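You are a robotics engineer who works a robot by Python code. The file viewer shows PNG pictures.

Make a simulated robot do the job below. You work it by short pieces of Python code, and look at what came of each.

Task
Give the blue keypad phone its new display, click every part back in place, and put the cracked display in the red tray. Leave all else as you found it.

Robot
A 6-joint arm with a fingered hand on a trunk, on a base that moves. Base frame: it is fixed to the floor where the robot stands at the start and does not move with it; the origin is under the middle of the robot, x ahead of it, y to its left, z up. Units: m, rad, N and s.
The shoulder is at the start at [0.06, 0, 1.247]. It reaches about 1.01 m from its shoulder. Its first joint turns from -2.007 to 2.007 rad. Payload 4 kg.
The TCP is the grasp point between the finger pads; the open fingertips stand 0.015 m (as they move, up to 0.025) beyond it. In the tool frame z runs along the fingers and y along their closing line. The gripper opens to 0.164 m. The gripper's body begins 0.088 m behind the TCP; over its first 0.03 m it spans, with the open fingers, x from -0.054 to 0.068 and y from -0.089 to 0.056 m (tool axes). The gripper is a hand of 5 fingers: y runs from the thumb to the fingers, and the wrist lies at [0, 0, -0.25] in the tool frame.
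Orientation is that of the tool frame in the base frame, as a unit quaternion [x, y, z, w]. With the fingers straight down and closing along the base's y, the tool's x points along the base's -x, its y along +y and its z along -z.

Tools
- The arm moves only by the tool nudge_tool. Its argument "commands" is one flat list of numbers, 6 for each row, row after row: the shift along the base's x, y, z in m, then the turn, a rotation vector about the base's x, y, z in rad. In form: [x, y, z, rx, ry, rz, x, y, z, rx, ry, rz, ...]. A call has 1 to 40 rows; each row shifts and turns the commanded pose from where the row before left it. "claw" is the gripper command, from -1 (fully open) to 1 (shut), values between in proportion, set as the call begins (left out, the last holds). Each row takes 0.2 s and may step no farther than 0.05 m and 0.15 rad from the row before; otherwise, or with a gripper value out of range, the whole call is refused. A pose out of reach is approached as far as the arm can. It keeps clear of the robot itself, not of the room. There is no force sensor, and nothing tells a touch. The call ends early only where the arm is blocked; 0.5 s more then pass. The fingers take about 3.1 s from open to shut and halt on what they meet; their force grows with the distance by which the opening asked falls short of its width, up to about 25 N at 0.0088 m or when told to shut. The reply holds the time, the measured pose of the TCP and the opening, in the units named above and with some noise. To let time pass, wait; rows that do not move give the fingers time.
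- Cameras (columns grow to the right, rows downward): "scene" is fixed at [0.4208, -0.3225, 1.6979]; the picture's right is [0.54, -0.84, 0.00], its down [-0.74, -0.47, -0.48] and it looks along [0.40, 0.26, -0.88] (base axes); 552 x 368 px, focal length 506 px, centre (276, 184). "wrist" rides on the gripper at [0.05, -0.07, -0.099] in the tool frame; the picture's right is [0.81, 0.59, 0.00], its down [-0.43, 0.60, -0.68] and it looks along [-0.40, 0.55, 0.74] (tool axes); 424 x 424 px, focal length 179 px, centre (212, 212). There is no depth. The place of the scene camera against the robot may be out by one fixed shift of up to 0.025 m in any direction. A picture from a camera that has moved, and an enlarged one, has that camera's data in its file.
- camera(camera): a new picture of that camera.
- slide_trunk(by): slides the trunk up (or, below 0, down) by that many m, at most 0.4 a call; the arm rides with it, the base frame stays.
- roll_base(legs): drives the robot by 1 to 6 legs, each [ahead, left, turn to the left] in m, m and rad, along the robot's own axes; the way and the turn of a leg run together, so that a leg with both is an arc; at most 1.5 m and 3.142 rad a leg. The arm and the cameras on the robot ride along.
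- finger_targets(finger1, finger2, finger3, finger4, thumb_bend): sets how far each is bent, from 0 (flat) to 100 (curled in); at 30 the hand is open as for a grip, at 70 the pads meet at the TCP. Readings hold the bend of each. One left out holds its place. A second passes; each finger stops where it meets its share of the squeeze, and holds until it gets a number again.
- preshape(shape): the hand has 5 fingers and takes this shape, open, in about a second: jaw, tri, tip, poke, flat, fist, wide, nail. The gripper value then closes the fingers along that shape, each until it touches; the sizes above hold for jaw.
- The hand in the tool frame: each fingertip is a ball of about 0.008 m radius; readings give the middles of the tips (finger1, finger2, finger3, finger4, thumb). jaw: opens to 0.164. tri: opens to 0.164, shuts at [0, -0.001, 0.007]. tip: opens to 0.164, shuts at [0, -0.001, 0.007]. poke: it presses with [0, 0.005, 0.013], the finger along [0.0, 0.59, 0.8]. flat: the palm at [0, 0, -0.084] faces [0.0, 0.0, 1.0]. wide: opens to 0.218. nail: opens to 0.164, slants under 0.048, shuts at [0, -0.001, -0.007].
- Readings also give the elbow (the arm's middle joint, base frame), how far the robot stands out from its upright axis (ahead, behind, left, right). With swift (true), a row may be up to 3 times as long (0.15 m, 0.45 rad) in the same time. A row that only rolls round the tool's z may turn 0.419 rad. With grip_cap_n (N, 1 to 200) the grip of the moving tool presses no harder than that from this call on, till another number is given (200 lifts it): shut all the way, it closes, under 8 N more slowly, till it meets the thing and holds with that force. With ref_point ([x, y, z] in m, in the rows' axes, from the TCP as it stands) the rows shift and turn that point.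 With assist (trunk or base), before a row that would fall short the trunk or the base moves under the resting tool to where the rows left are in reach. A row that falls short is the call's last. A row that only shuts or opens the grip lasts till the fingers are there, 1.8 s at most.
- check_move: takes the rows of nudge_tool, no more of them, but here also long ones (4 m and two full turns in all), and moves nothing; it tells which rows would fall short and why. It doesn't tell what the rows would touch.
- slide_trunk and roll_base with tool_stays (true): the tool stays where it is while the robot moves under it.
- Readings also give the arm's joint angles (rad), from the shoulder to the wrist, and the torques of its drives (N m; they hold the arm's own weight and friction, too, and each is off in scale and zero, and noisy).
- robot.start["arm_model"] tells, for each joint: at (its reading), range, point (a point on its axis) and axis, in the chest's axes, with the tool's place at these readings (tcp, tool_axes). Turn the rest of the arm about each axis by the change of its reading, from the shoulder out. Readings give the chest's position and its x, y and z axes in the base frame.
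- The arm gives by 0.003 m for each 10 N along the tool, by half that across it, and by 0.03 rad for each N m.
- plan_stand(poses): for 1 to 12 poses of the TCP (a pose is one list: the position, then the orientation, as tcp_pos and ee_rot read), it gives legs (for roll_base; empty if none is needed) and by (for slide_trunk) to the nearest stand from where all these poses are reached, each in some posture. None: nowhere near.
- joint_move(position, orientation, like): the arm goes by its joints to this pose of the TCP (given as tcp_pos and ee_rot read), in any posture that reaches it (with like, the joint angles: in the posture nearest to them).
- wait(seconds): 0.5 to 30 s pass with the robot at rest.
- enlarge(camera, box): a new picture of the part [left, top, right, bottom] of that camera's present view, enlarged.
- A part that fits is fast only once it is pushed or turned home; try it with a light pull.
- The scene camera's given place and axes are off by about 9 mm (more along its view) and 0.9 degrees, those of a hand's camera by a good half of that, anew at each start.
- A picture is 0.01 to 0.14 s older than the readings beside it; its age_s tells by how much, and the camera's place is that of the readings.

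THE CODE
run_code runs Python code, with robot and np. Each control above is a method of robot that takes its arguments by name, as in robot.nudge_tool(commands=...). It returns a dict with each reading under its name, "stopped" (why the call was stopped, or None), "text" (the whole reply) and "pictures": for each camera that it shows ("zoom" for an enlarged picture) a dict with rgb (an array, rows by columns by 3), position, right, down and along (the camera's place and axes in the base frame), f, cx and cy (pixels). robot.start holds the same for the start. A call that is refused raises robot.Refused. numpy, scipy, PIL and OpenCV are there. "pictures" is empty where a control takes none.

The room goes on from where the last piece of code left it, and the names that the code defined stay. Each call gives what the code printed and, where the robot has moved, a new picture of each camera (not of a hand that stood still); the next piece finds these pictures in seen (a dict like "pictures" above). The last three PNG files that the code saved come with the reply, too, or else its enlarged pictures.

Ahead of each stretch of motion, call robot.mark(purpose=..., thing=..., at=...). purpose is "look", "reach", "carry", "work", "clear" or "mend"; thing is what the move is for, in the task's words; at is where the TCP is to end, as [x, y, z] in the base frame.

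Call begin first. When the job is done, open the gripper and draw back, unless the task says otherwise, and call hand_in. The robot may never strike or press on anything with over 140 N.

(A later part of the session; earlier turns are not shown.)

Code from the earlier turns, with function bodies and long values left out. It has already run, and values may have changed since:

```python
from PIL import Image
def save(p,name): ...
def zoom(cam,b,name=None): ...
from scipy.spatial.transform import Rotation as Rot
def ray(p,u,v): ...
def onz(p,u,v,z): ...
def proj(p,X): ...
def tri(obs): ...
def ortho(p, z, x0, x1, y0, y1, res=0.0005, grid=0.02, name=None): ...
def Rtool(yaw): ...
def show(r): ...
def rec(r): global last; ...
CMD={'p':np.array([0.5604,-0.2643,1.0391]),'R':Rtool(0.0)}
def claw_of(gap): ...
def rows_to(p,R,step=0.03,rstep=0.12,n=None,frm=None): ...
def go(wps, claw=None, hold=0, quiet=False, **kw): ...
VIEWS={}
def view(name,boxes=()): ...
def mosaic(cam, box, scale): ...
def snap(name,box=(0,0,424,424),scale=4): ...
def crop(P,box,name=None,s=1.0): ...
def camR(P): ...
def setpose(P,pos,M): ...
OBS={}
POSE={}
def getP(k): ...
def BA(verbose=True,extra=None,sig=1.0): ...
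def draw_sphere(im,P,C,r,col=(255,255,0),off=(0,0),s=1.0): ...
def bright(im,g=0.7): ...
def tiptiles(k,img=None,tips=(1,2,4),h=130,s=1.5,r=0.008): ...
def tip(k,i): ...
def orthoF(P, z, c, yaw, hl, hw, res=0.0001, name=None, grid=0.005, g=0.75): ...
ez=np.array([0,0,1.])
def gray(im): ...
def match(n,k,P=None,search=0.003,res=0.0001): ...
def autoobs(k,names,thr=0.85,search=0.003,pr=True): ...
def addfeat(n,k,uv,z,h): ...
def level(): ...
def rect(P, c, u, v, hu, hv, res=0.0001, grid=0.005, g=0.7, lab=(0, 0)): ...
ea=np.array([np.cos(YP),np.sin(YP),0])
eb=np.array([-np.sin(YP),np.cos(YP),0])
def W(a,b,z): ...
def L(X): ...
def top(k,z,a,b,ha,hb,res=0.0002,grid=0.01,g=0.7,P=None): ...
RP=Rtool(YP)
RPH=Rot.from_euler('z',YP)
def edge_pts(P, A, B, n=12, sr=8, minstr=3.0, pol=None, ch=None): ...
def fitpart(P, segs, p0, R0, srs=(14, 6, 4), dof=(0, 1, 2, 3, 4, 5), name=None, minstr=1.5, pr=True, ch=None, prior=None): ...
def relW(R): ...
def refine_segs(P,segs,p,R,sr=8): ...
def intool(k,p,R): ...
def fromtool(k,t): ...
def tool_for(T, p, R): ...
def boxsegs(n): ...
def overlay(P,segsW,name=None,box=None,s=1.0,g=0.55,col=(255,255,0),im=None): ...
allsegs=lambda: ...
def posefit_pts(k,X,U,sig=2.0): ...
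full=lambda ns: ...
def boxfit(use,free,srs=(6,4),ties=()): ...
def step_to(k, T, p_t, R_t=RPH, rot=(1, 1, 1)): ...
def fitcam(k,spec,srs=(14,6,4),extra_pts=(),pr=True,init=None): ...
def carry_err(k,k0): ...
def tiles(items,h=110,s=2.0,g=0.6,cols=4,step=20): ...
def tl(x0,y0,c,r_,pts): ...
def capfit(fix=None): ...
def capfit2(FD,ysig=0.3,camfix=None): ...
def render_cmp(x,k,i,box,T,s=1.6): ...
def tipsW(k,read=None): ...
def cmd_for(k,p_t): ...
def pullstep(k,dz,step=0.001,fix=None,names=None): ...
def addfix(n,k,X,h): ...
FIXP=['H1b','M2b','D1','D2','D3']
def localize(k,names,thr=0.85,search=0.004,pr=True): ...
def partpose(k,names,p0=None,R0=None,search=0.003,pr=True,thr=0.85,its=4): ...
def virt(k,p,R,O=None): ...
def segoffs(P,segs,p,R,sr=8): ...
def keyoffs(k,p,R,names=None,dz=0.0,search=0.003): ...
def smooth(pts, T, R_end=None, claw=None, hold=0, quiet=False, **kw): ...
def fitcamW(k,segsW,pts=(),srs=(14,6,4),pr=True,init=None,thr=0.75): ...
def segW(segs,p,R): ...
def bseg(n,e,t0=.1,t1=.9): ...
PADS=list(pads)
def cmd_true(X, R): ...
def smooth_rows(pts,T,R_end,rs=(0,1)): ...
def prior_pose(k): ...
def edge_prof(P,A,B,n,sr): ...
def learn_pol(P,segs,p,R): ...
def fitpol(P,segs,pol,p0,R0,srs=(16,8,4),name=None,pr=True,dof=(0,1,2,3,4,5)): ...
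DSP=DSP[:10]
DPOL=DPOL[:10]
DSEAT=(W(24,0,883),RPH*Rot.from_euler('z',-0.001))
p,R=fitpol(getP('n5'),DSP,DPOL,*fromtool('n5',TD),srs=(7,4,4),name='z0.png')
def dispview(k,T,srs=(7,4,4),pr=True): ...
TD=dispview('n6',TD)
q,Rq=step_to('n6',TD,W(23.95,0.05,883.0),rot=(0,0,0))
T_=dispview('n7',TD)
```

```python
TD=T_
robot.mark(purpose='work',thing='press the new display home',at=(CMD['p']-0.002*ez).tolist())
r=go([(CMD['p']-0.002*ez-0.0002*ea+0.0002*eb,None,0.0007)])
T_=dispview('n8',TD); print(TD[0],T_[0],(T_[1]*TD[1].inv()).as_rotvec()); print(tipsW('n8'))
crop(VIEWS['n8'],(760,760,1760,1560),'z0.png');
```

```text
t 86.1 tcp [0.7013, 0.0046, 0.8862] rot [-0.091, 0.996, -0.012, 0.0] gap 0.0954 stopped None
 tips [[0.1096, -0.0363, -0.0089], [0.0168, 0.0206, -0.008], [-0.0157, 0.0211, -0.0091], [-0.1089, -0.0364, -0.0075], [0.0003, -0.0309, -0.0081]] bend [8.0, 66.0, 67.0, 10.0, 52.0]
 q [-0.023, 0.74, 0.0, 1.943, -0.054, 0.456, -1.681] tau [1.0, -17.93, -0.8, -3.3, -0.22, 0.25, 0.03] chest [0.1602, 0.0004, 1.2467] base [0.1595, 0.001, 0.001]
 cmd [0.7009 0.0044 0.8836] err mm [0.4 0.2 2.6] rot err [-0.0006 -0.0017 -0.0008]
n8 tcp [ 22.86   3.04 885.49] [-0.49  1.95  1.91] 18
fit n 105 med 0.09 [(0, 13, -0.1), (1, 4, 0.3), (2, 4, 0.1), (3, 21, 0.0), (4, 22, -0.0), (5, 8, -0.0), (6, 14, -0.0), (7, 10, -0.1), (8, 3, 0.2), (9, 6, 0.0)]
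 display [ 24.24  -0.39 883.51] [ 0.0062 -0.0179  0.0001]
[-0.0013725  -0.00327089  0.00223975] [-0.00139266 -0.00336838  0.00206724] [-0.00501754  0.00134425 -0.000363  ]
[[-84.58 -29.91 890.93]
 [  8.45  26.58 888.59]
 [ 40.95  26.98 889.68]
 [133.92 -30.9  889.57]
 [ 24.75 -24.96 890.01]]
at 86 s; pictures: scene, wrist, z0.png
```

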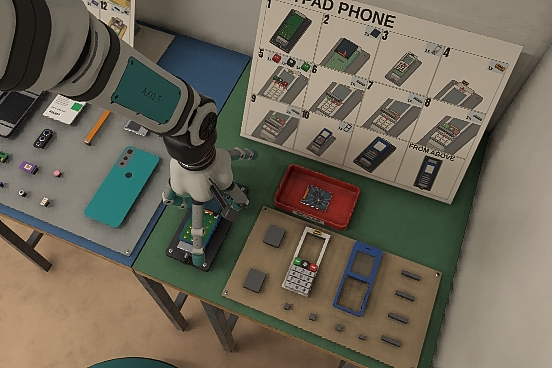

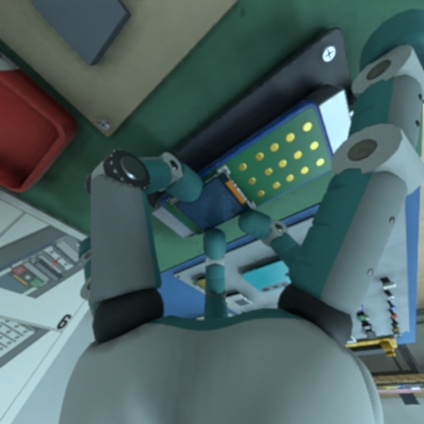

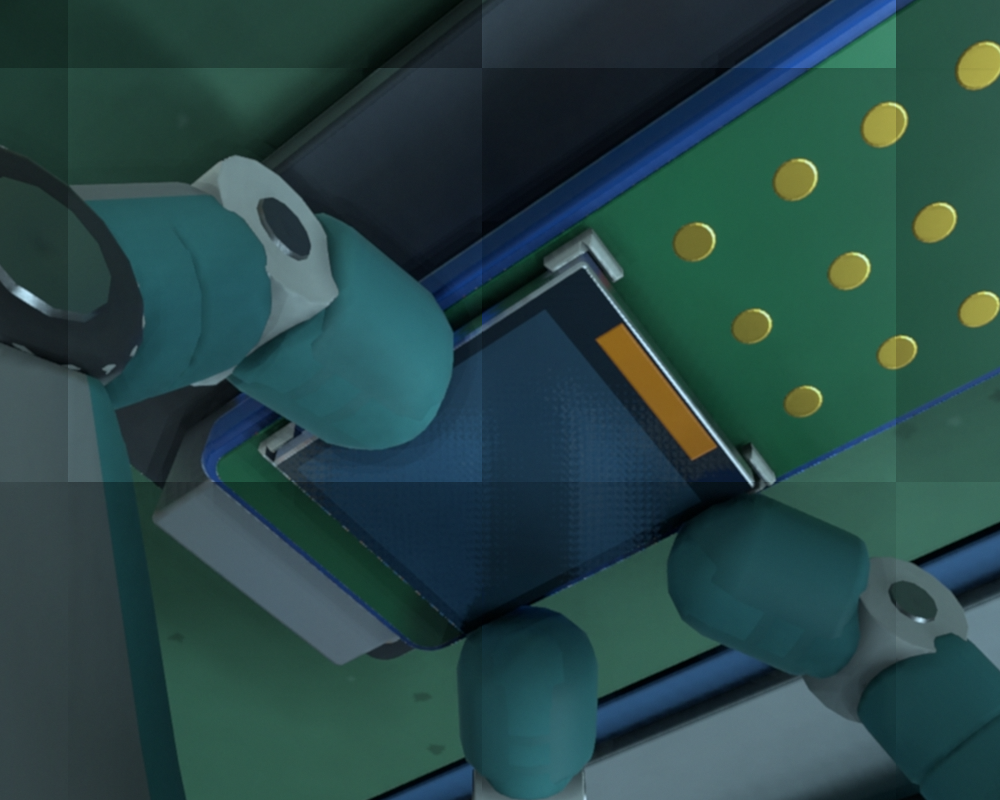

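```python
r=go([(CMD['p']+0.0022*ez,None,0.0022)],claw=claw_of(0.048),hold=2)
TD=T_
P=snap('n9',(0,0,400,300),6)
localize('n9',FIXP+PADS,thr=0.8,pr=False); print('tcp',L(POSE['n9'][0]),np.round((POSE['n9'][0]-VIEWS['n9']['cmd'][0])*1e3,2))
p,R=fitpol(getP('n9'),DSP,DPOL,W(24.1,-0.2,883.3),RPH,srs=(8,4,4)); print(L(p),relW(R)); print(tipsW('n9'))
crop(VIEWS['n9'],(760,760,1760,1560),'z0.png');
```

```text
t 87.1 tcp [0.6985, 0.0056, 0.8841] rot [-0.092, 0.996, -0.014, -0.001] gap 0.0454 stopped None
 tips [[0.1093, -0.0346, -0.0092], [0.0168, 0.0216, -0.008], [-0.0166, 0.0217, -0.0081], [-0.106, -0.0352, -0.0055], [0.0, -0.032, -0.0072]] bend [8.0, 65.0, 66.0, 10.0, 52.0]
 q [-0.024, 0.742, 0.0, 1.943, -0.058, 0.459, -1.679] tau [0.15, -21.38, -0.22, -5.53, -0.07, -0.05, 0.14] chest [0.1606, 0.0004, 1.2465] base [0.1594, 0.001, 0.001]
 cmd [0.7009 0.0044 0.8858] err mm [-2.4  1.2 -1.7] rot err [-0.0048 -0.0001  0.0011]
tcp [ 22.28   3.17 884.71] [-1.09  1.98 -1.07]
fit n 107 med 0.1 [(0, 13, -0.0), (1, 4, 0.3), (2, 4, 0.1), (3, 21, 0.0), (4, 22, -0.0), (5, 8, -0.0), (6, 14, -0.0), (7, 10, -0.1), (8, 5, 0.3), (9, 6, -0.1)]
[ 23.85   0.3  882.95] [-0.0011 -0.0024 -0.0038]
[[-84.79 -28.17 890.86]
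 [  7.86  27.71 887.78]
 [ 41.26  27.71 887.77]
 [130.49 -29.49 886.43]
 [ 24.51 -25.94 888.41]]
at 87 s; pictures: scene, wrist, z0.png
```

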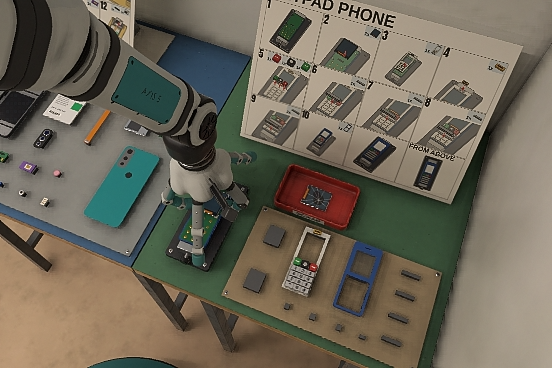

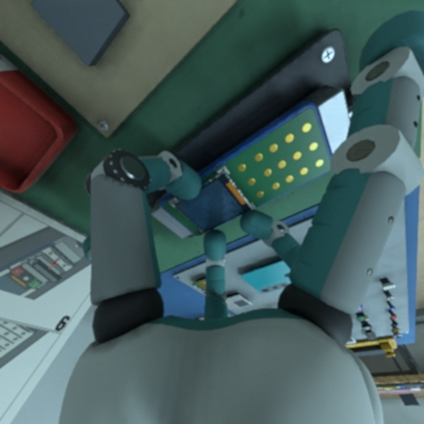

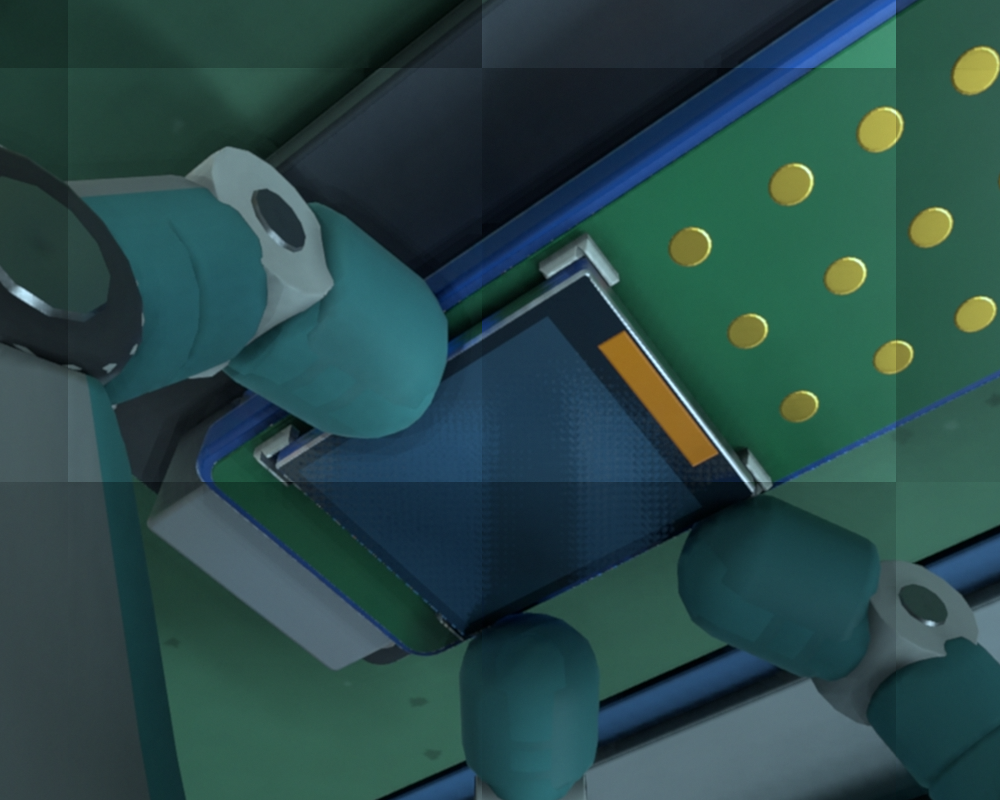

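```python
c0=CMD['p'].copy()
robot.mark(purpose='work',thing='press the new display home',at=cmd_for('n9',W(21.7,0,883)).tolist())
r=go([(c0+0.003*ez,None,0.003),(c0+0.009*ez,None,0.006)],claw=claw_of(0.049),grip_cap_n=25,quiet=True)
q=cmd_for('n9',W(21.7,-1.0,890.5))
r=go([(q+0.002*ez,RP,0.003),(q,None,0.001)],claw=claw_of(0.024),hold=1)
P=snap('n10',(0,0,400,300),6)
localize('n10',FIXP+PADS,thr=0.8,pr=False); print('tcp',L(POSE['n10'][0]),np.round((POSE['n10'][0]-VIEWS['n10']['cmd'][0])*1e3,2)); print(tipsW('n10'))
p,R=fitpol(getP('n10'),DSP,DPOL,W(23.85,0.3,882.95),RPH,srs=(5,4),dof=(0,1,5)); print(L(p),relW(R))
crop(VIEWS['n10'],(760,760,1760,1560),'z0.png');
```

```text
t 89.5 tcp [0.7009, 0.0013, 0.8908] rot [-0.091, 0.996, -0.002, -0.001] gap 0.0235 stopped None
 tips [[0.1103, -0.0354, -0.0079], [0.0117, 0.0154, -0.0071], [-0.0121, 0.016, -0.0072], [-0.11, -0.0361, -0.008], [0.0, -0.0198, -0.0069]] bend [1.0, 71.0, 70.0, 4.0, 58.0]
 q [-0.003, 0.726, 0.0, 1.946, -0.01, 0.469, -1.74] tau [0.13, -21.65, -0.31, -5.27, -0.14, 0.02, 0.17] chest [0.1607, 0.0003, 1.2466] base [0.1594, 0.001, 0.001]
 cmd [0.7012 0.0002 0.8916] err mm [-0.3  1.1 -0.8] rot err [-0.0042  0.0016 -0.0045]
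tcp [ 22.29  -1.49 891.13] [-0.42  1.6  -0.44]
[[-85.78 -33.85 894.9 ]
 [ 12.93  16.74 893.81]
 [ 36.73  17.3  893.92]
 [134.52 -34.99 895.09]
 [ 24.55 -18.48 893.84]]
fit n 72 med 0.13 [(0, 13, 0.0), (1, 4, 0.4), (2, 4, -0.0), (3, 21, 0.1), (4, 5, 0.1), (5, 7, -0.1), (6, 4, -0.2), (7, 10, -0.1), (9, 4, -0.4)]
[ 23.84   0.06 882.95] [ 0.      0.     -0.0019]
at 89 s; pictures: scene, wrist, z0.png
```

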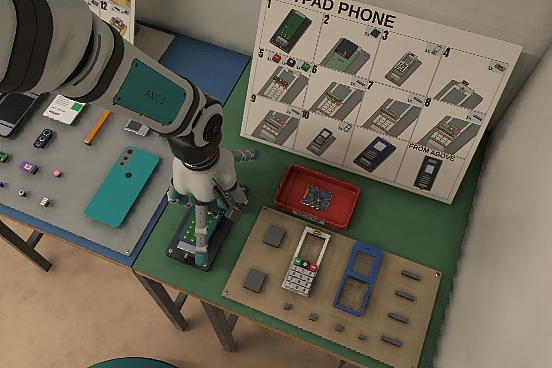

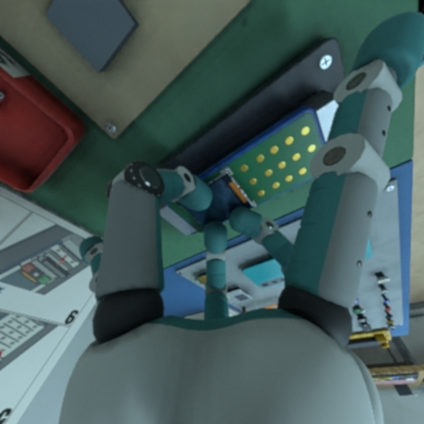

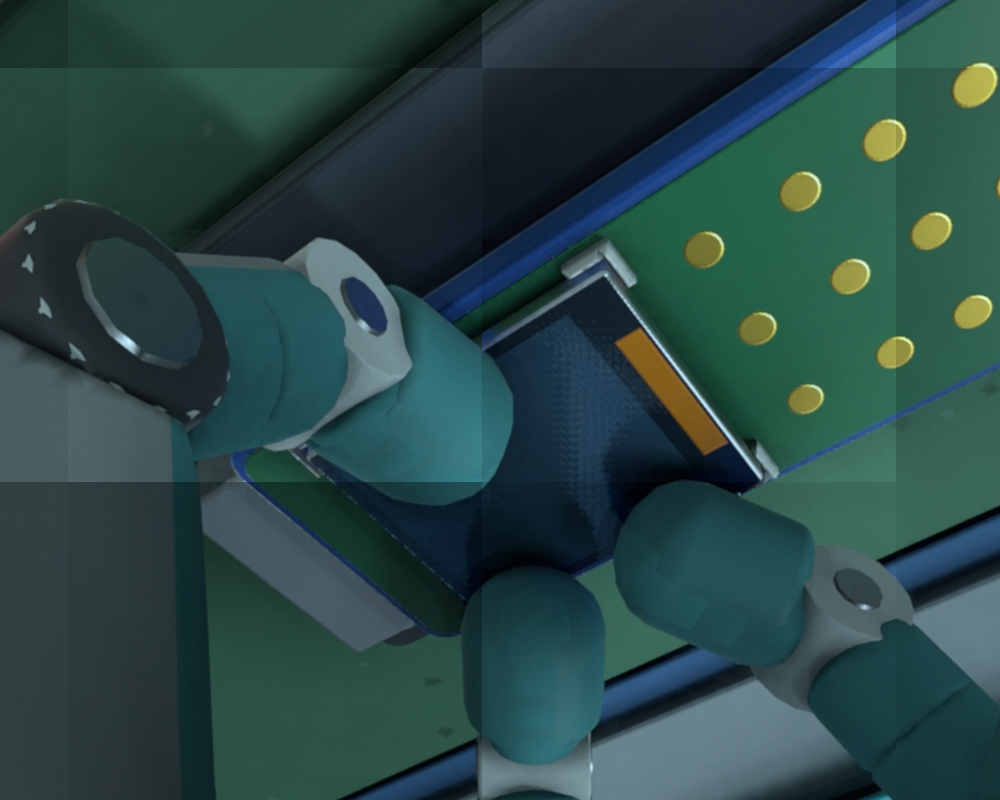

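```python
c0=CMD['p'].copy()
r=go([(c0-0.0026*ez,None,0.0026),(c0-0.0072*ez,None,0.0012)],hold=1)
P=snap('n11',(0,0,400,300),6)
localize('n11',FIXP+PADS,thr=0.8,pr=False); print('tcp',L(POSE['n11'][0]),np.round((POSE['n11'][0]-VIEWS['n11']['cmd'][0])*1e3,2)); print(tipsW('n11'))
p,R=fitpol(getP('n11'),DSP,DPOL,W(23.85,0.1,882.95),RPH,srs=(5,4),dof=(0,1,5)); print(L(p),relW(R))
crop(VIEWS['n11'],(760,760,1760,1560),'z0.png');
```

```text
t 91.2 tcp [0.7021, 0.0004, 0.8863] rot [-0.092, 0.996, 0.0, -0.001] gap 0.0246 stopped None
 tips [[0.1106, -0.036, -0.0088], [0.0112, 0.0157, -0.008], [-0.0107, 0.0161, -0.007], [-0.1114, -0.0358, -0.0091], [-0.0002, -0.0196, -0.0084]] bend [0.0, 71.0, 71.0, 0.0, 58.0]
 q [-0.002, 0.74, 0.0, 1.934, 0.005, 0.469, -1.758] tau [0.07, -17.11, -0.46, -4.76, -0.1, -0.33, 0.14] chest [0.1594, 0.0017, 1.2461] base [0.1594, 0.001, 0.001]
 cmd [0.7012 0.0002 0.8844] err mm [0.9 0.2 1.9] rot err [-0.0002  0.002  -0.0025]
tcp [ 22.84  -1.23 887.05] [0.08 1.97 2.68]
[[-85.51 -34.22 891.71]
 [ 13.98  17.29 890.76]
 [ 35.88  17.65 889.73]
 [136.49 -34.44 891.68]
 [ 25.32 -18.03 891.15]]
fit n 69 med 0.12 [(0, 13, 0.0), (1, 4, 0.1), (2, 4, -0.1), (3, 19, 0.1), (4, 3, -0.3), (5, 6, 0.0), (6, 6, -0.1), (7, 9, 0.1), (9, 5, -0.1)]
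[ 23.91   0.06 882.95] [ 0.      0.     -0.0017]
at 91 s; pictures: scene, wrist, z0.png
```

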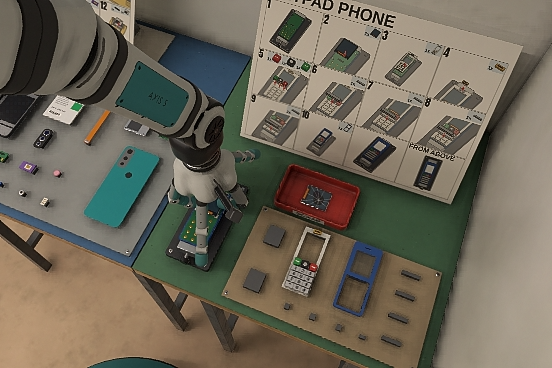

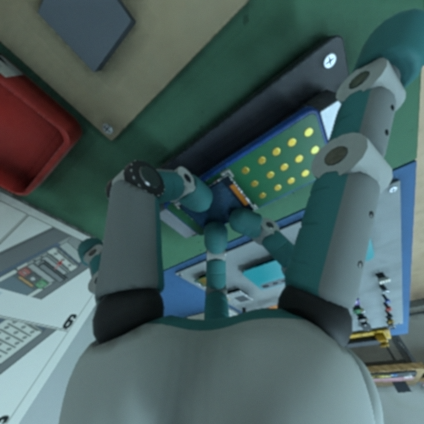

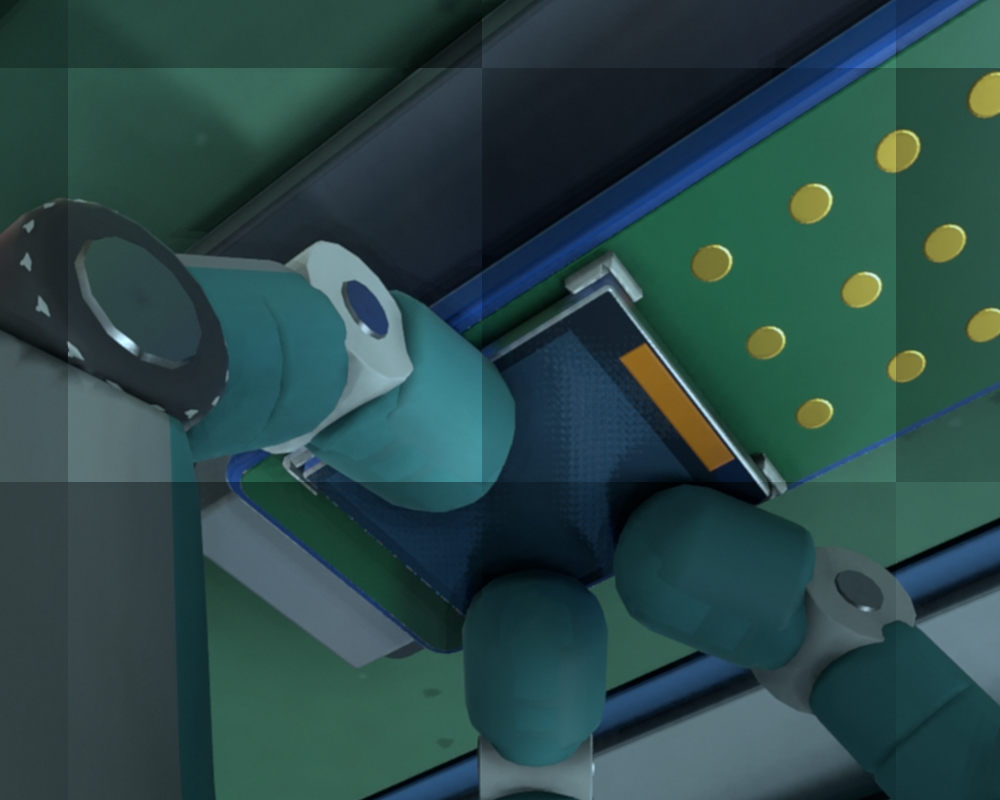

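```python
c1_=CMD['p'].copy()
r=go([(c1_-0.0018*ez,None,0.0009)],hold=1)
r=go([(c0-0.002*ez,None,0.0036),(c0+0.001*ez,None,0.003)],quiet=True)
q=cmd_for('n10',W(21.7,0.6,885.4))
robot.mark(purpose='work',thing='try the new display with a light pull',at=q.tolist())
r=go([(np.array([q[0],q[1],c0[2]+0.001]),None,0.001),(np.array([q[0],q[1],c0[2]+0.001]),None,0.001),(q,None,0.0025)],claw=claw_of(0.049))
P=snap('n12',(0,0,400,300),6)
localize('n12',FIXP+PADS,thr=0.8,pr=False); print('tcp',L(POSE['n12'][0]),np.round((POSE['n12'][0]-VIEWS['n12']['cmd'][0])*1e3,2)); print(tipsW('n12'))
p,R=fitpol(getP('n12'),DSP,DPOL,W(23.95,0.05,882.95),RPH,srs=(5,4)); print(L(p),relW(R))
crop(VIEWS['n12'],(760,760,1760,1560),'z0.png');
```

```text
t 92.3 tcp [0.7022, -0.0001, 0.8865] rot [-0.093, 0.996, 0.001, -0.001] gap 0.0241 stopped None
 tips [[0.1106, -0.036, -0.0088], [0.0124, 0.0158, -0.0077], [-0.0107, 0.0161, -0.007], [-0.1114, -0.0358, -0.0091], [-0.0003, -0.019, -0.0079]] bend [0.0, 71.0, 71.0, 0.0, 59.0]
 q [0.0, 0.74, 0.0, 1.936, 0.005, 0.468, -1.761] tau [0.23, -16.14, -0.67, -3.52, -0.2, -0.38, 0.21] chest [0.1592, 0.0018, 1.246] base [0.1595, 0.001, 0.001]
 cmd [0.7012 0.0002 0.8826] err mm [ 1.  -0.3  3.9] rot err [ 0.0018  0.0022 -0.0005]
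t 95.5 tcp [0.6996, 0.0031, 0.8854] rot [-0.092, 0.996, 0.0, -0.002] gap 0.0492 stopped None
 tips [[0.1106, -0.036, -0.0088], [0.0191, 0.0268, -0.007], [-0.0187, 0.0257, -0.0071], [-0.1114, -0.0358, -0.0091], [-0.0001, -0.0316, -0.0069]] bend [0.0, 62.0, 62.0, 0.0, 52.0]
 q [-0.005, 0.738, 0.0, 1.943, 0.003, 0.463, -1.754] tau [0.37, -21.58, -0.41, -5.78, -0.15, -0.03, 0.12] chest [0.1603, 0.0004, 1.2473] base [0.1594, 0.001, 0.001]
 cmd [0.7002 0.0021 0.8858] err mm [-0.6  1.  -0.4] rot err [-0.0004  0.004  -0.0025]
tcp [ 21.13   0.61 885.8 ] [-0.98  1.51 -0.04]
[[-87.25 -32.3  890.53]
 [  4.42  30.25 888.55]
 [ 42.22  29.05 888.56]
 [134.75 -32.71 890.32]
 [ 23.46 -28.2  888.38]]
fit n 111 med 0.08 [(0, 13, -0.0), (1, 4, 0.4), (2, 4, 0.1), (3, 21, 0.0), (4, 23, -0.1), (5, 8, -0.1), (6, 14, -0.0), (7, 10, -0.1), (8, 8, 0.2), (9, 6, 0.0)]
[ 23.93  -0.02 883.01] [-0.0009 -0.0026 -0.0024]
at 96 s; pictures: scene, wrist, z0.png
```

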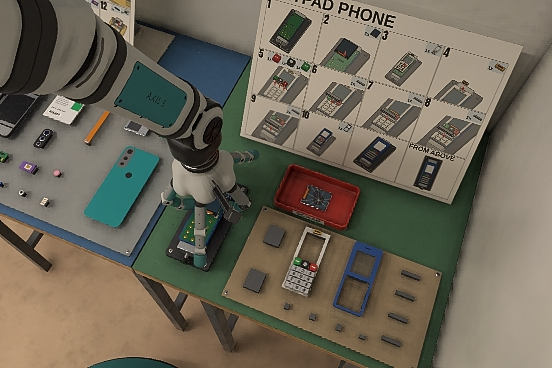

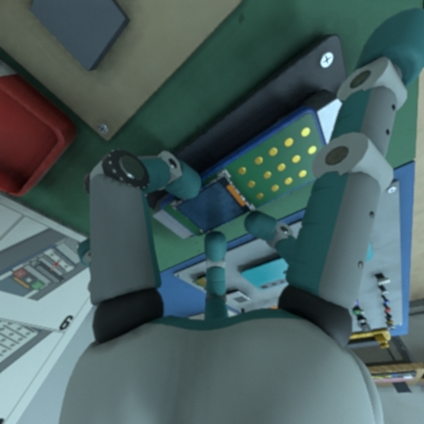

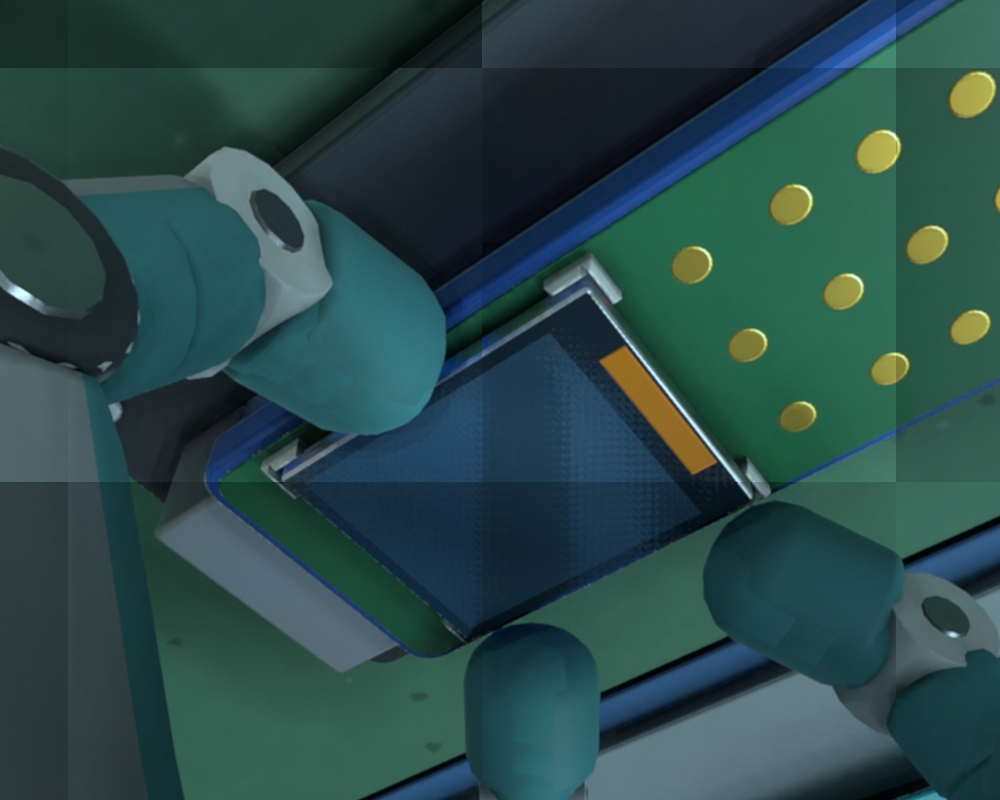

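```python
def dchk(k):
    P=snap(k,(0,0,400,300),6)
    localize(k,FIXP+PADS,thr=0.8,pr=False); print(k,'tcp',L(POSE[k][0]),np.round((POSE[k][0]-VIEWS[k]['cmd'][0])*1e3,2)); print(tipsW(k)[[1,2,4]])
    p,R=fitpol(getP(k),DSP,DPOL,W(23.95,0.0,883.0),RPH,srs=(7,4),pr=False); print('  display',L(p),relW(R))
r=go([],claw=claw_of(0.03),hold=1,grip_cap_n=3)
dchk('n13')
r=go([(CMD['p']+0.0012*ez,None,0.0004)])
dchk('n14')
crop(VIEWS['n14'],(760,760,1760,1560),'z0.png');
```

```text
t 96.6 tcp [0.7002, 0.0042, 0.8855] rot [-0.092, 0.996, 0.0, -0.002] gap 0.0403 stopped None
 tips [[0.1076, -0.0351, -0.0059], [0.0147, 0.0218, -0.0074], [-0.0165, 0.0223, -0.0082], [-0.106, -0.034, -0.0049], [-0.0001, -0.0301, -0.0081]] bend [10.0, 66.0, 66.0, 11.0, 53.0]
 q [-0.005, 0.738, 0.0, 1.944, 0.003, 0.463, -1.752] tau [0.88, -21.88, -0.52, -5.62, -0.43, -0.05, 0.2] chest [0.1602, 0.0008, 1.2473] base [0.1594, 0.001, 0.001]
 cmd [0.7002 0.0021 0.8858] err mm [ 0.   2.1 -0.3] rot err [-0.0004  0.004  -0.0025]
n13 tcp [ 21.03   1.44 885.72] [-1.23  2.3  -0.11]
[[  8.68  26.06 888.86]
 [ 39.88  26.51 889.56]
 [ 23.4  -25.87 889.52]]
  display [ 23.9   -0.34 882.93] [-0.0013 -0.0018 -0.0009]
t 97.7 tcp [0.7004, 0.0046, 0.8876] rot [-0.092, 0.996, 0.0, -0.001] gap 0.0428 stopped None
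 tips [[0.1019, -0.0335, -0.0025], [0.0147, 0.0218, -0.0074], [-0.0149, 0.0216, -0.0073], [-0.1063, -0.0347, -0.0056], [-0.0001, -0.0301, -0.0081]] bend [16.0, 66.0, 66.0, 10.0, 53.0]
 q [-0.007, 0.735, 0.0, 1.944, 0.005, 0.466, -1.752] tau [0.64, -21.23, -0.52, -5.57, -0.3, 0.09, 0.2] chest [0.1603, 0.0006, 1.2473] base [0.1594, 0.001, 0.001]
 cmd [0.7002 0.0021 0.887 ] err mm [0.2 2.5 0.6] rot err [-0.0002  0.002  -0.0025]
n14 tcp [ 21.5    1.66 886.99] [-0.81  2.61 -0.04]
[[  9.15  26.28 890.13]
 [ 38.75  26.03 889.95]
 [ 23.87 -25.64 890.79]]
  display [ 24.27  -0.3  883.93] [ 0.0049  0.0029 -0.0012]
at 98 s; pictures: scene, wrist, z0.png
```

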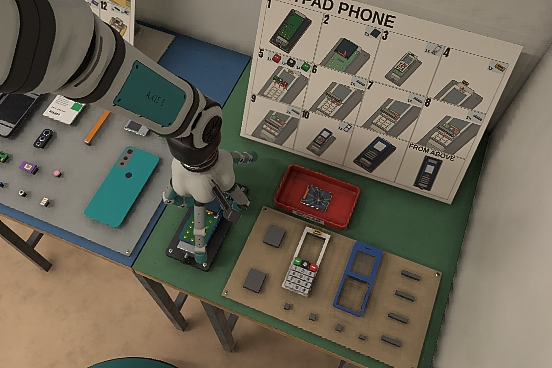

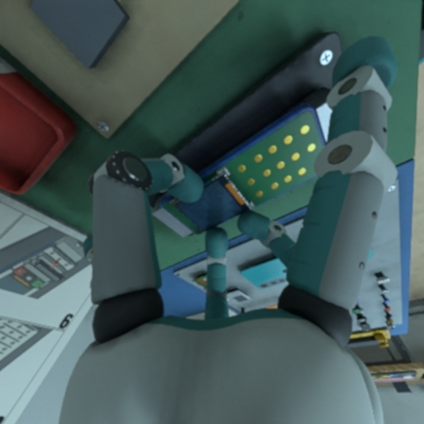

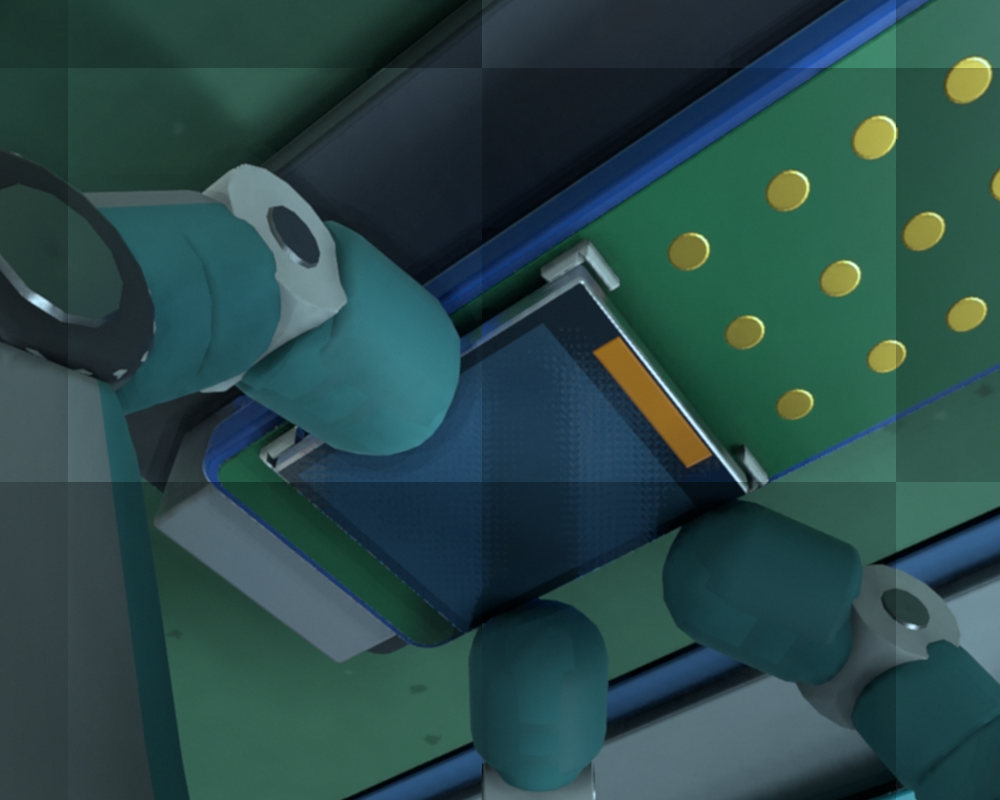

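```python
r=go([(CMD['p']-0.0012*ez,None,0.0006)],quiet=True)
r=go([],claw=claw_of(0.049),hold=1,grip_cap_n=25)
dchk('n15')
crop(VIEWS['n15'],(760,760,1760,1560),'z0.png');
```

```text
t 99.9 tcp [0.7004, 0.0032, 0.8862] rot [-0.092, 0.996, 0.0, -0.002] gap 0.0492 stopped None
 tips [[0.111, -0.0356, -0.0089], [0.0188, 0.0271, -0.0069], [-0.0193, 0.0256, -0.0064], [-0.1095, -0.0362, -0.0086], [-0.0004, -0.0326, -0.0074]] bend [3.0, 62.0, 62.0, 3.0, 51.0]
 q [-0.005, 0.74, 0.0, 1.941, 0.003, 0.464, -1.754] tau [0.4, -21.69, -0.6, -5.41, -0.11, 0.04, 0.12] chest [0.1603, 0.0004, 1.2473] base [0.1595, 0.001, 0.001]
 cmd [0.7002 0.0021 0.8858] err mm [0.2 1.1 0.4] rot err [-0.0004  0.004  -0.0025]
n15 tcp [ 21.73   0.69 885.51] [-0.4   1.69 -0.32]
[[  5.29  30.61 888.17]
 [ 43.39  29.05 887.56]
 [ 24.39 -29.12 888.6 ]]
  display [ 24.32  -0.35 882.99] [-0.0013 -0.002  -0.0009]
at 100 s; pictures: scene, wrist, z0.png
```

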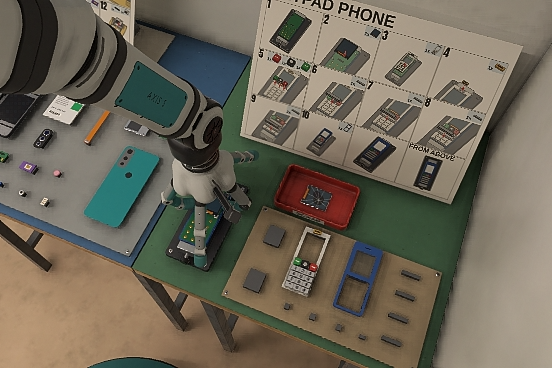

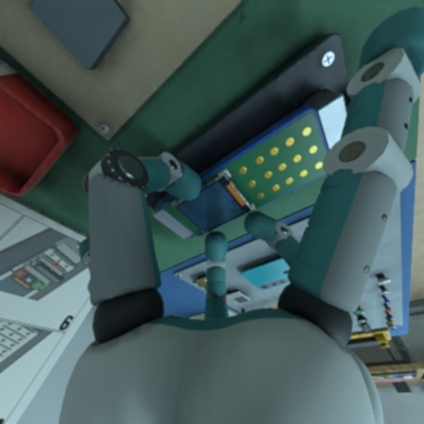

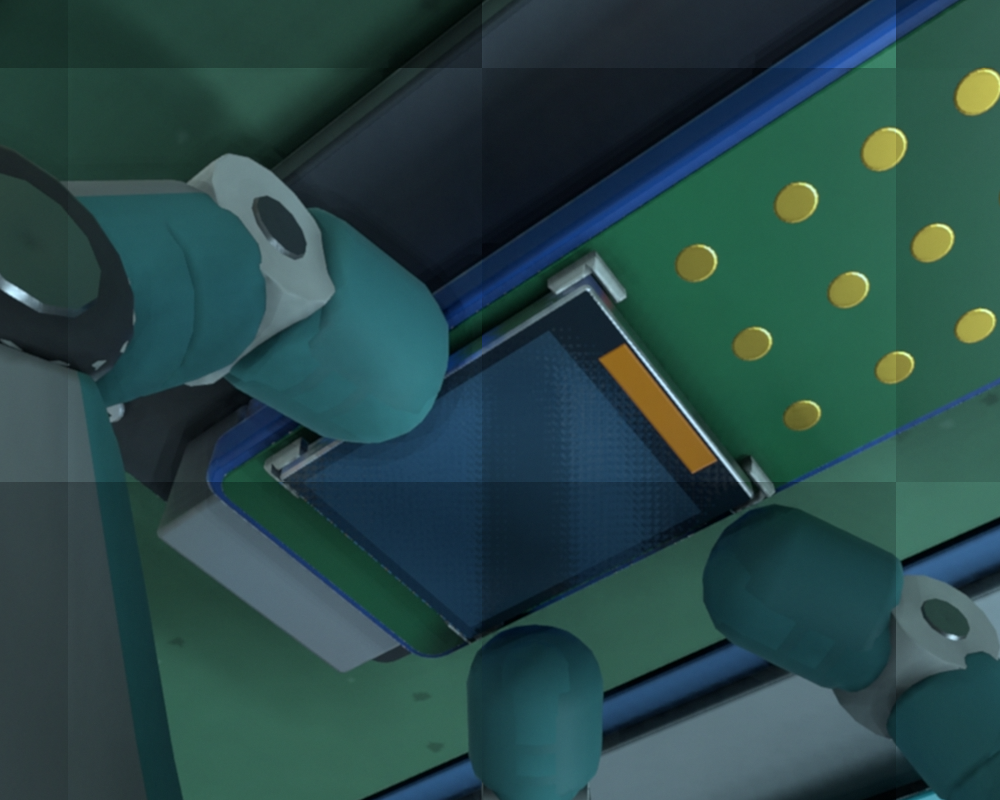

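```python
robot.mark(purpose='mend',thing='new display: lift clear and seat again',at=CMD['p'].tolist())
r=go([(CMD['p']+0.0008*eb,None,0.001)],claw=claw_of(0.028),hold=3,grip_cap_n=8)
c0=CMD['p'].copy()
r=go([(c0+0.003*ez,None,0.0015),(c0+0.014*ez,None,0.0055)],quiet=True)
TD=dispview('n16',(np.array([-0.0026,-0.002,0.0028]),TD[1]*Rot.from_rotvec([-0.02,0.015,0])),srs=(10,7,4,4))
print(TD[0],(TD[1]*Rot.from_quat([0,1,0,0])).as_rotvec()); print(tipsW('n16'))
overlay(getP('n16'),segW(DSP,*fromtool('n16',TD)),'z0.png',(760,760,1760,1560));
```

```text
t 101.6 tcp [0.6997, 0.0042, 0.8868] rot [-0.092, 0.996, 0.0, -0.001] gap 0.0392 stopped None
 tips [[0.0942, -0.0311, 0.0028], [0.0141, 0.0224, -0.0074], [-0.0147, 0.0233, -0.0075], [-0.096, -0.031, 0.0015], [0.0001, -0.029, -0.0073]] bend [23.0, 66.0, 66.0, 21.0, 54.0]
 q [-0.007, 0.737, 0.0, 1.943, 0.0, 0.464, -1.747] tau [-0.23, -20.13, -0.41, -5.11, -0.11, 0.17, 0.19] chest [0.1601, 0.0003, 1.2473] base [0.1594, 0.001, 0.001]
 cmd [0.7    0.0029 0.8858] err mm [-0.3  1.3  1. ] rot err [-0.0002  0.002  -0.0025]
n16 tcp [ 21.72   1.23 899.52] [-0.37  1.44 -0.32] 17
fit n 103 med 0.12 [(0, 13, 0.0), (1, 4, 0.3), (2, 4, 0.0), (3, 21, 0.0), (4, 22, -0.0), (5, 7, -0.0), (6, 14, -0.0), (7, 10, -0.1), (8, 3, 0.1), (9, 5, 0.1)]
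 display [ 24.46  -0.56 895.73] [ 0.0293  0.0121 -0.0006]
[-0.00275416 -0.00179192  0.00378298] [-0.02881125  0.0098921  -0.00142844]
[[-65.86 -25.28 890.1 ]
 [  8.87  25.46 904.06]
 [ 38.78  26.7  903.29]
 [114.94 -24.75 890.4 ]
 [ 23.87 -24.97 902.5 ]]
at 103 s; pictures: scene, wrist, z0.png
```

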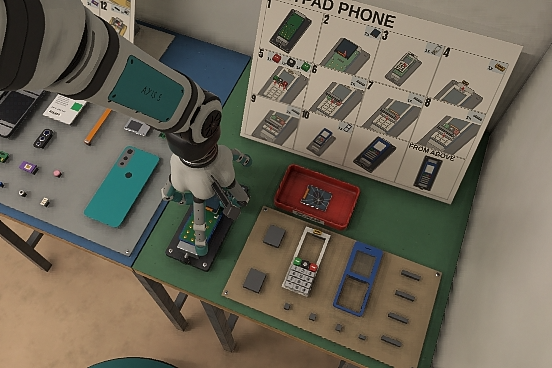

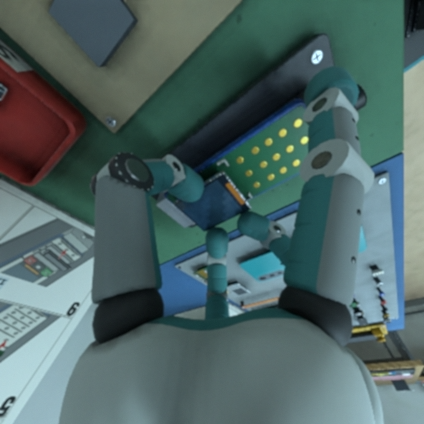

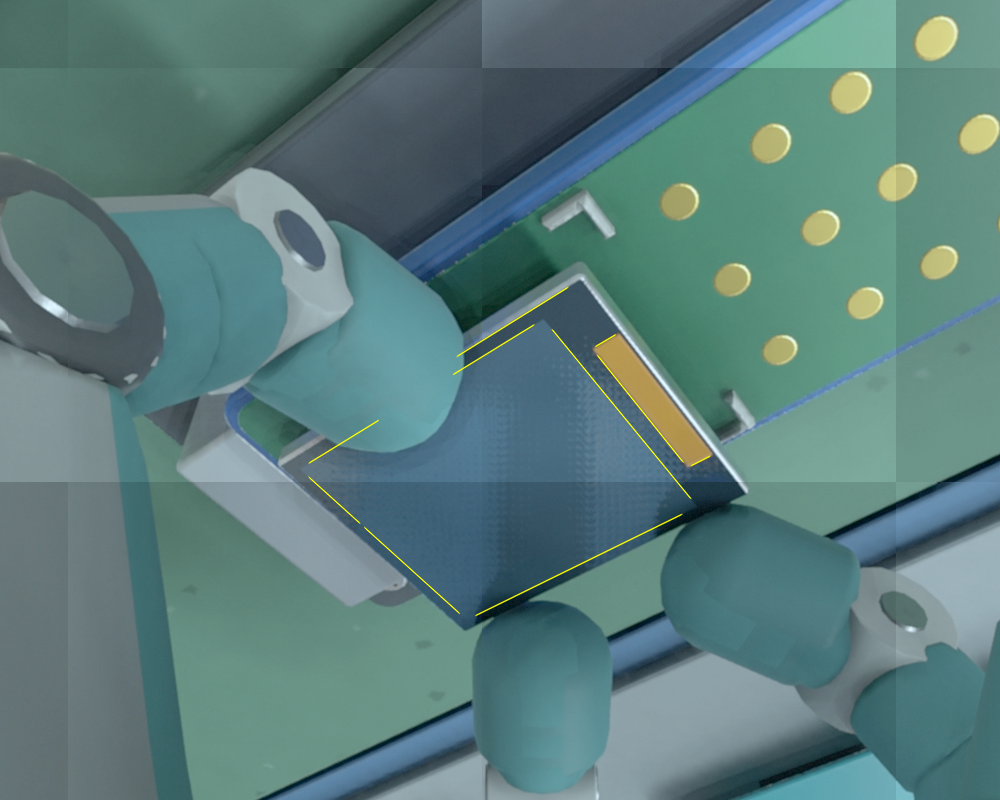

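```python
r=rec(robot.finger_targets(finger1=0,finger4=0))
q,Rq=step_to('n16',TD,W(23.75,-0.3,886.3),rot=(0.75,0.7,0))
r=smooth([np.array([q[0],q[1],q[2]+0.004]),q],1.2,R_end=Rq)
TD=dispview('n17',TD); print(tipsW('n17'))
overlay(getP('n17'),segW(DSP,*fromtool('n17',TD)),'z0.png',(760,760,1760,1560));
```

```text
t 105.3 tcp [0.6989, 0.0047, 0.8901] rot [-0.092, 0.996, -0.01, 0.005] gap 0.0847 stopped None
 tips [[0.0994, -0.0317, -0.0012], [0.0152, 0.0214, -0.0088], [-0.0147, 0.0219, -0.0072], [-0.1, -0.0335, -0.0005], [0.0001, -0.029, -0.0073]] bend [18.0, 66.0, 66.0, 18.0, 54.0]
 q [-0.016, 0.721, 0.0, 1.962, -0.042, 0.445, -1.7] tau [-0.24, -20.84, -0.41, -5.26, -0.22, -0.08, 0.19] chest [0.1602, 0.0005, 1.2473] base [0.1594, 0.001, 0.001]
 cmd [0.6992 0.0031 0.8903] err mm [-0.3  1.6 -0.2] rot err [ 0.001   0.0005 -0.0025]
n17 tcp [ 20.95   1.46 890.3 ] [-0.37  1.32 -0.04] 17
fit n 104 med 0.11 [(0, 13, -0.0), (1, 4, 0.3), (2, 4, 0.1), (3, 21, -0.0), (4, 23, -0.0), (5, 7, -0.1), (6, 14, 0.0), (7, 10, -0.1), (8, 2, 0.3), (9, 6, -0.1)]
 display [ 23.59  -0.42 886.48] [-0.0003 -0.0142  0.0062]
[[-76.17 -27.33 886.8 ]
 [  8.05  25.78 894.12]
 [ 37.97  26.19 892.83]
 [123.23 -29.5  888.31]
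 [ 23.07 -24.67 893.92]]
at 105 s; pictures: scene, wrist, z0.png
```

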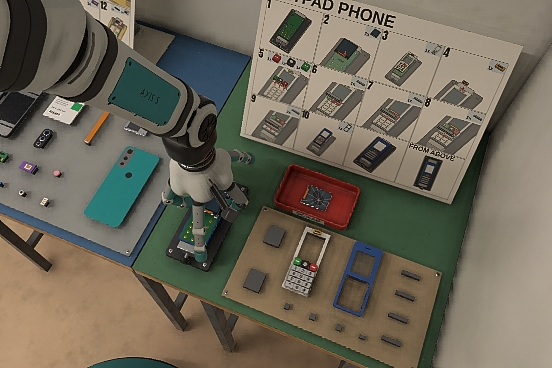

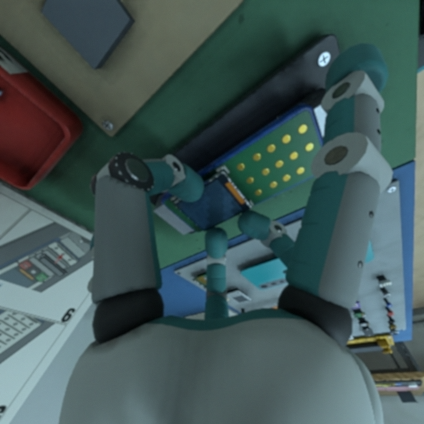

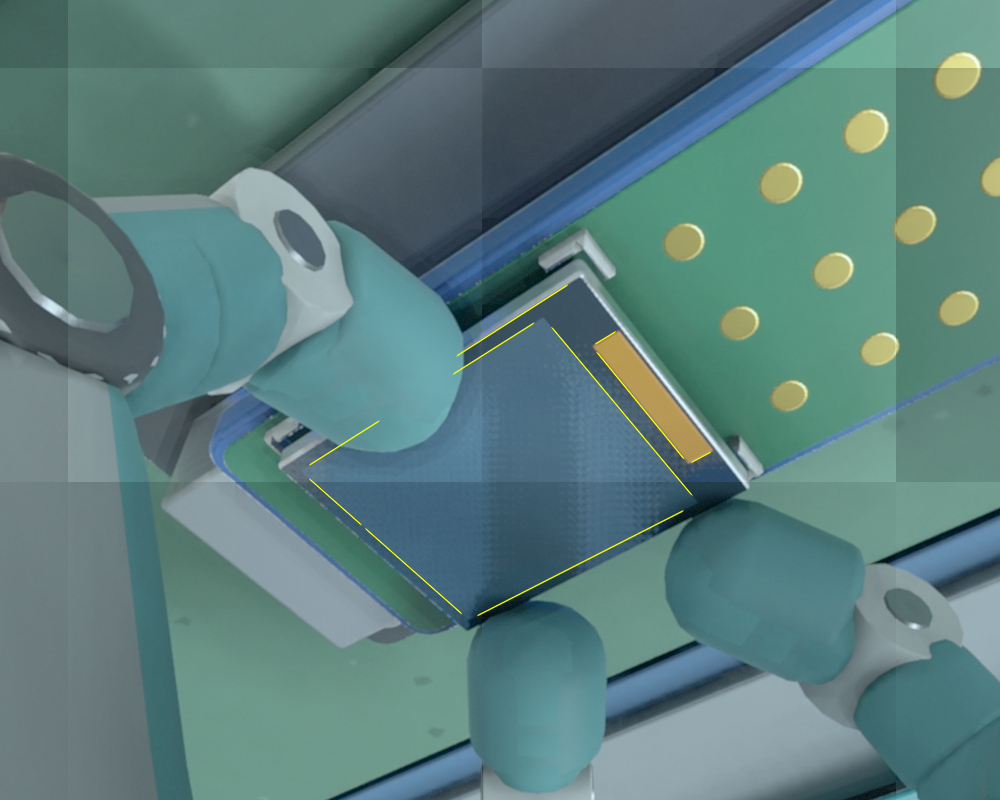

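```python
q,Rq=step_to('n17',TD,W(23.85,0.0,882.9),DSEAT[1],rot=(0,0.7,0.8))
r=go([(np.array([q[0],q[1],q[2]+0.0028]),Rq,0.0005),(q,None,0.001)])
TD=dispview('n18',TD); print(tipsW('n18'))
overlay(getP('n18'),segW(DSP,*fromtool('n18',TD)),'z0.png',(760,760,1760,1560));
```

```text
t 106.8 tcp [0.6982, 0.004, 0.8865] rot [-0.091, 0.996, -0.012, 0.001] gap 0.0847 stopped None
 tips [[0.0994, -0.0317, -0.0012], [0.0152, 0.0214, -0.0088], [-0.0161, 0.0219, -0.0069], [-0.1, -0.0335, -0.0005], [0.0001, -0.029, -0.0073]] bend [18.0, 66.0, 66.0, 18.0, 54.0]
 q [-0.021, 0.731, 0.0, 1.953, -0.054, 0.45, -1.686] tau [0.0, -20.49, -0.71, -4.71, -0.2, 0.43, 0.12] chest [0.1604, 0.0005, 1.2473] base [0.1595, 0.001, 0.001]
 cmd [0.6995 0.0036 0.8868] err mm [-1.3  0.4 -0.3] rot err [-0.0018 -0.0016  0.0012]
n18 tcp [ 21.05   1.96 886.79] [-0.59  1.35  0.01] 17
fit n 104 med 0.12 [(0, 13, -0.1), (1, 4, 0.3), (2, 4, 0.1), (3, 21, 0.1), (4, 23, 0.0), (5, 7, -0.0), (6, 13, -0.0), (7, 10, -0.1), (8, 3, 0.2), (9, 6, -0.0)]
 display [ 23.74   0.03 883.02] [-0.0012 -0.0024  0.0022]
[[-76.11 -26.79 884.17]
 [  8.19  26.3  890.62]
 [ 39.5   26.68 888.79]
 [123.29 -29.06 884.09]
 [ 23.18 -24.16 890.48]]
at 107 s; pictures: scene, wrist, z0.png
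```

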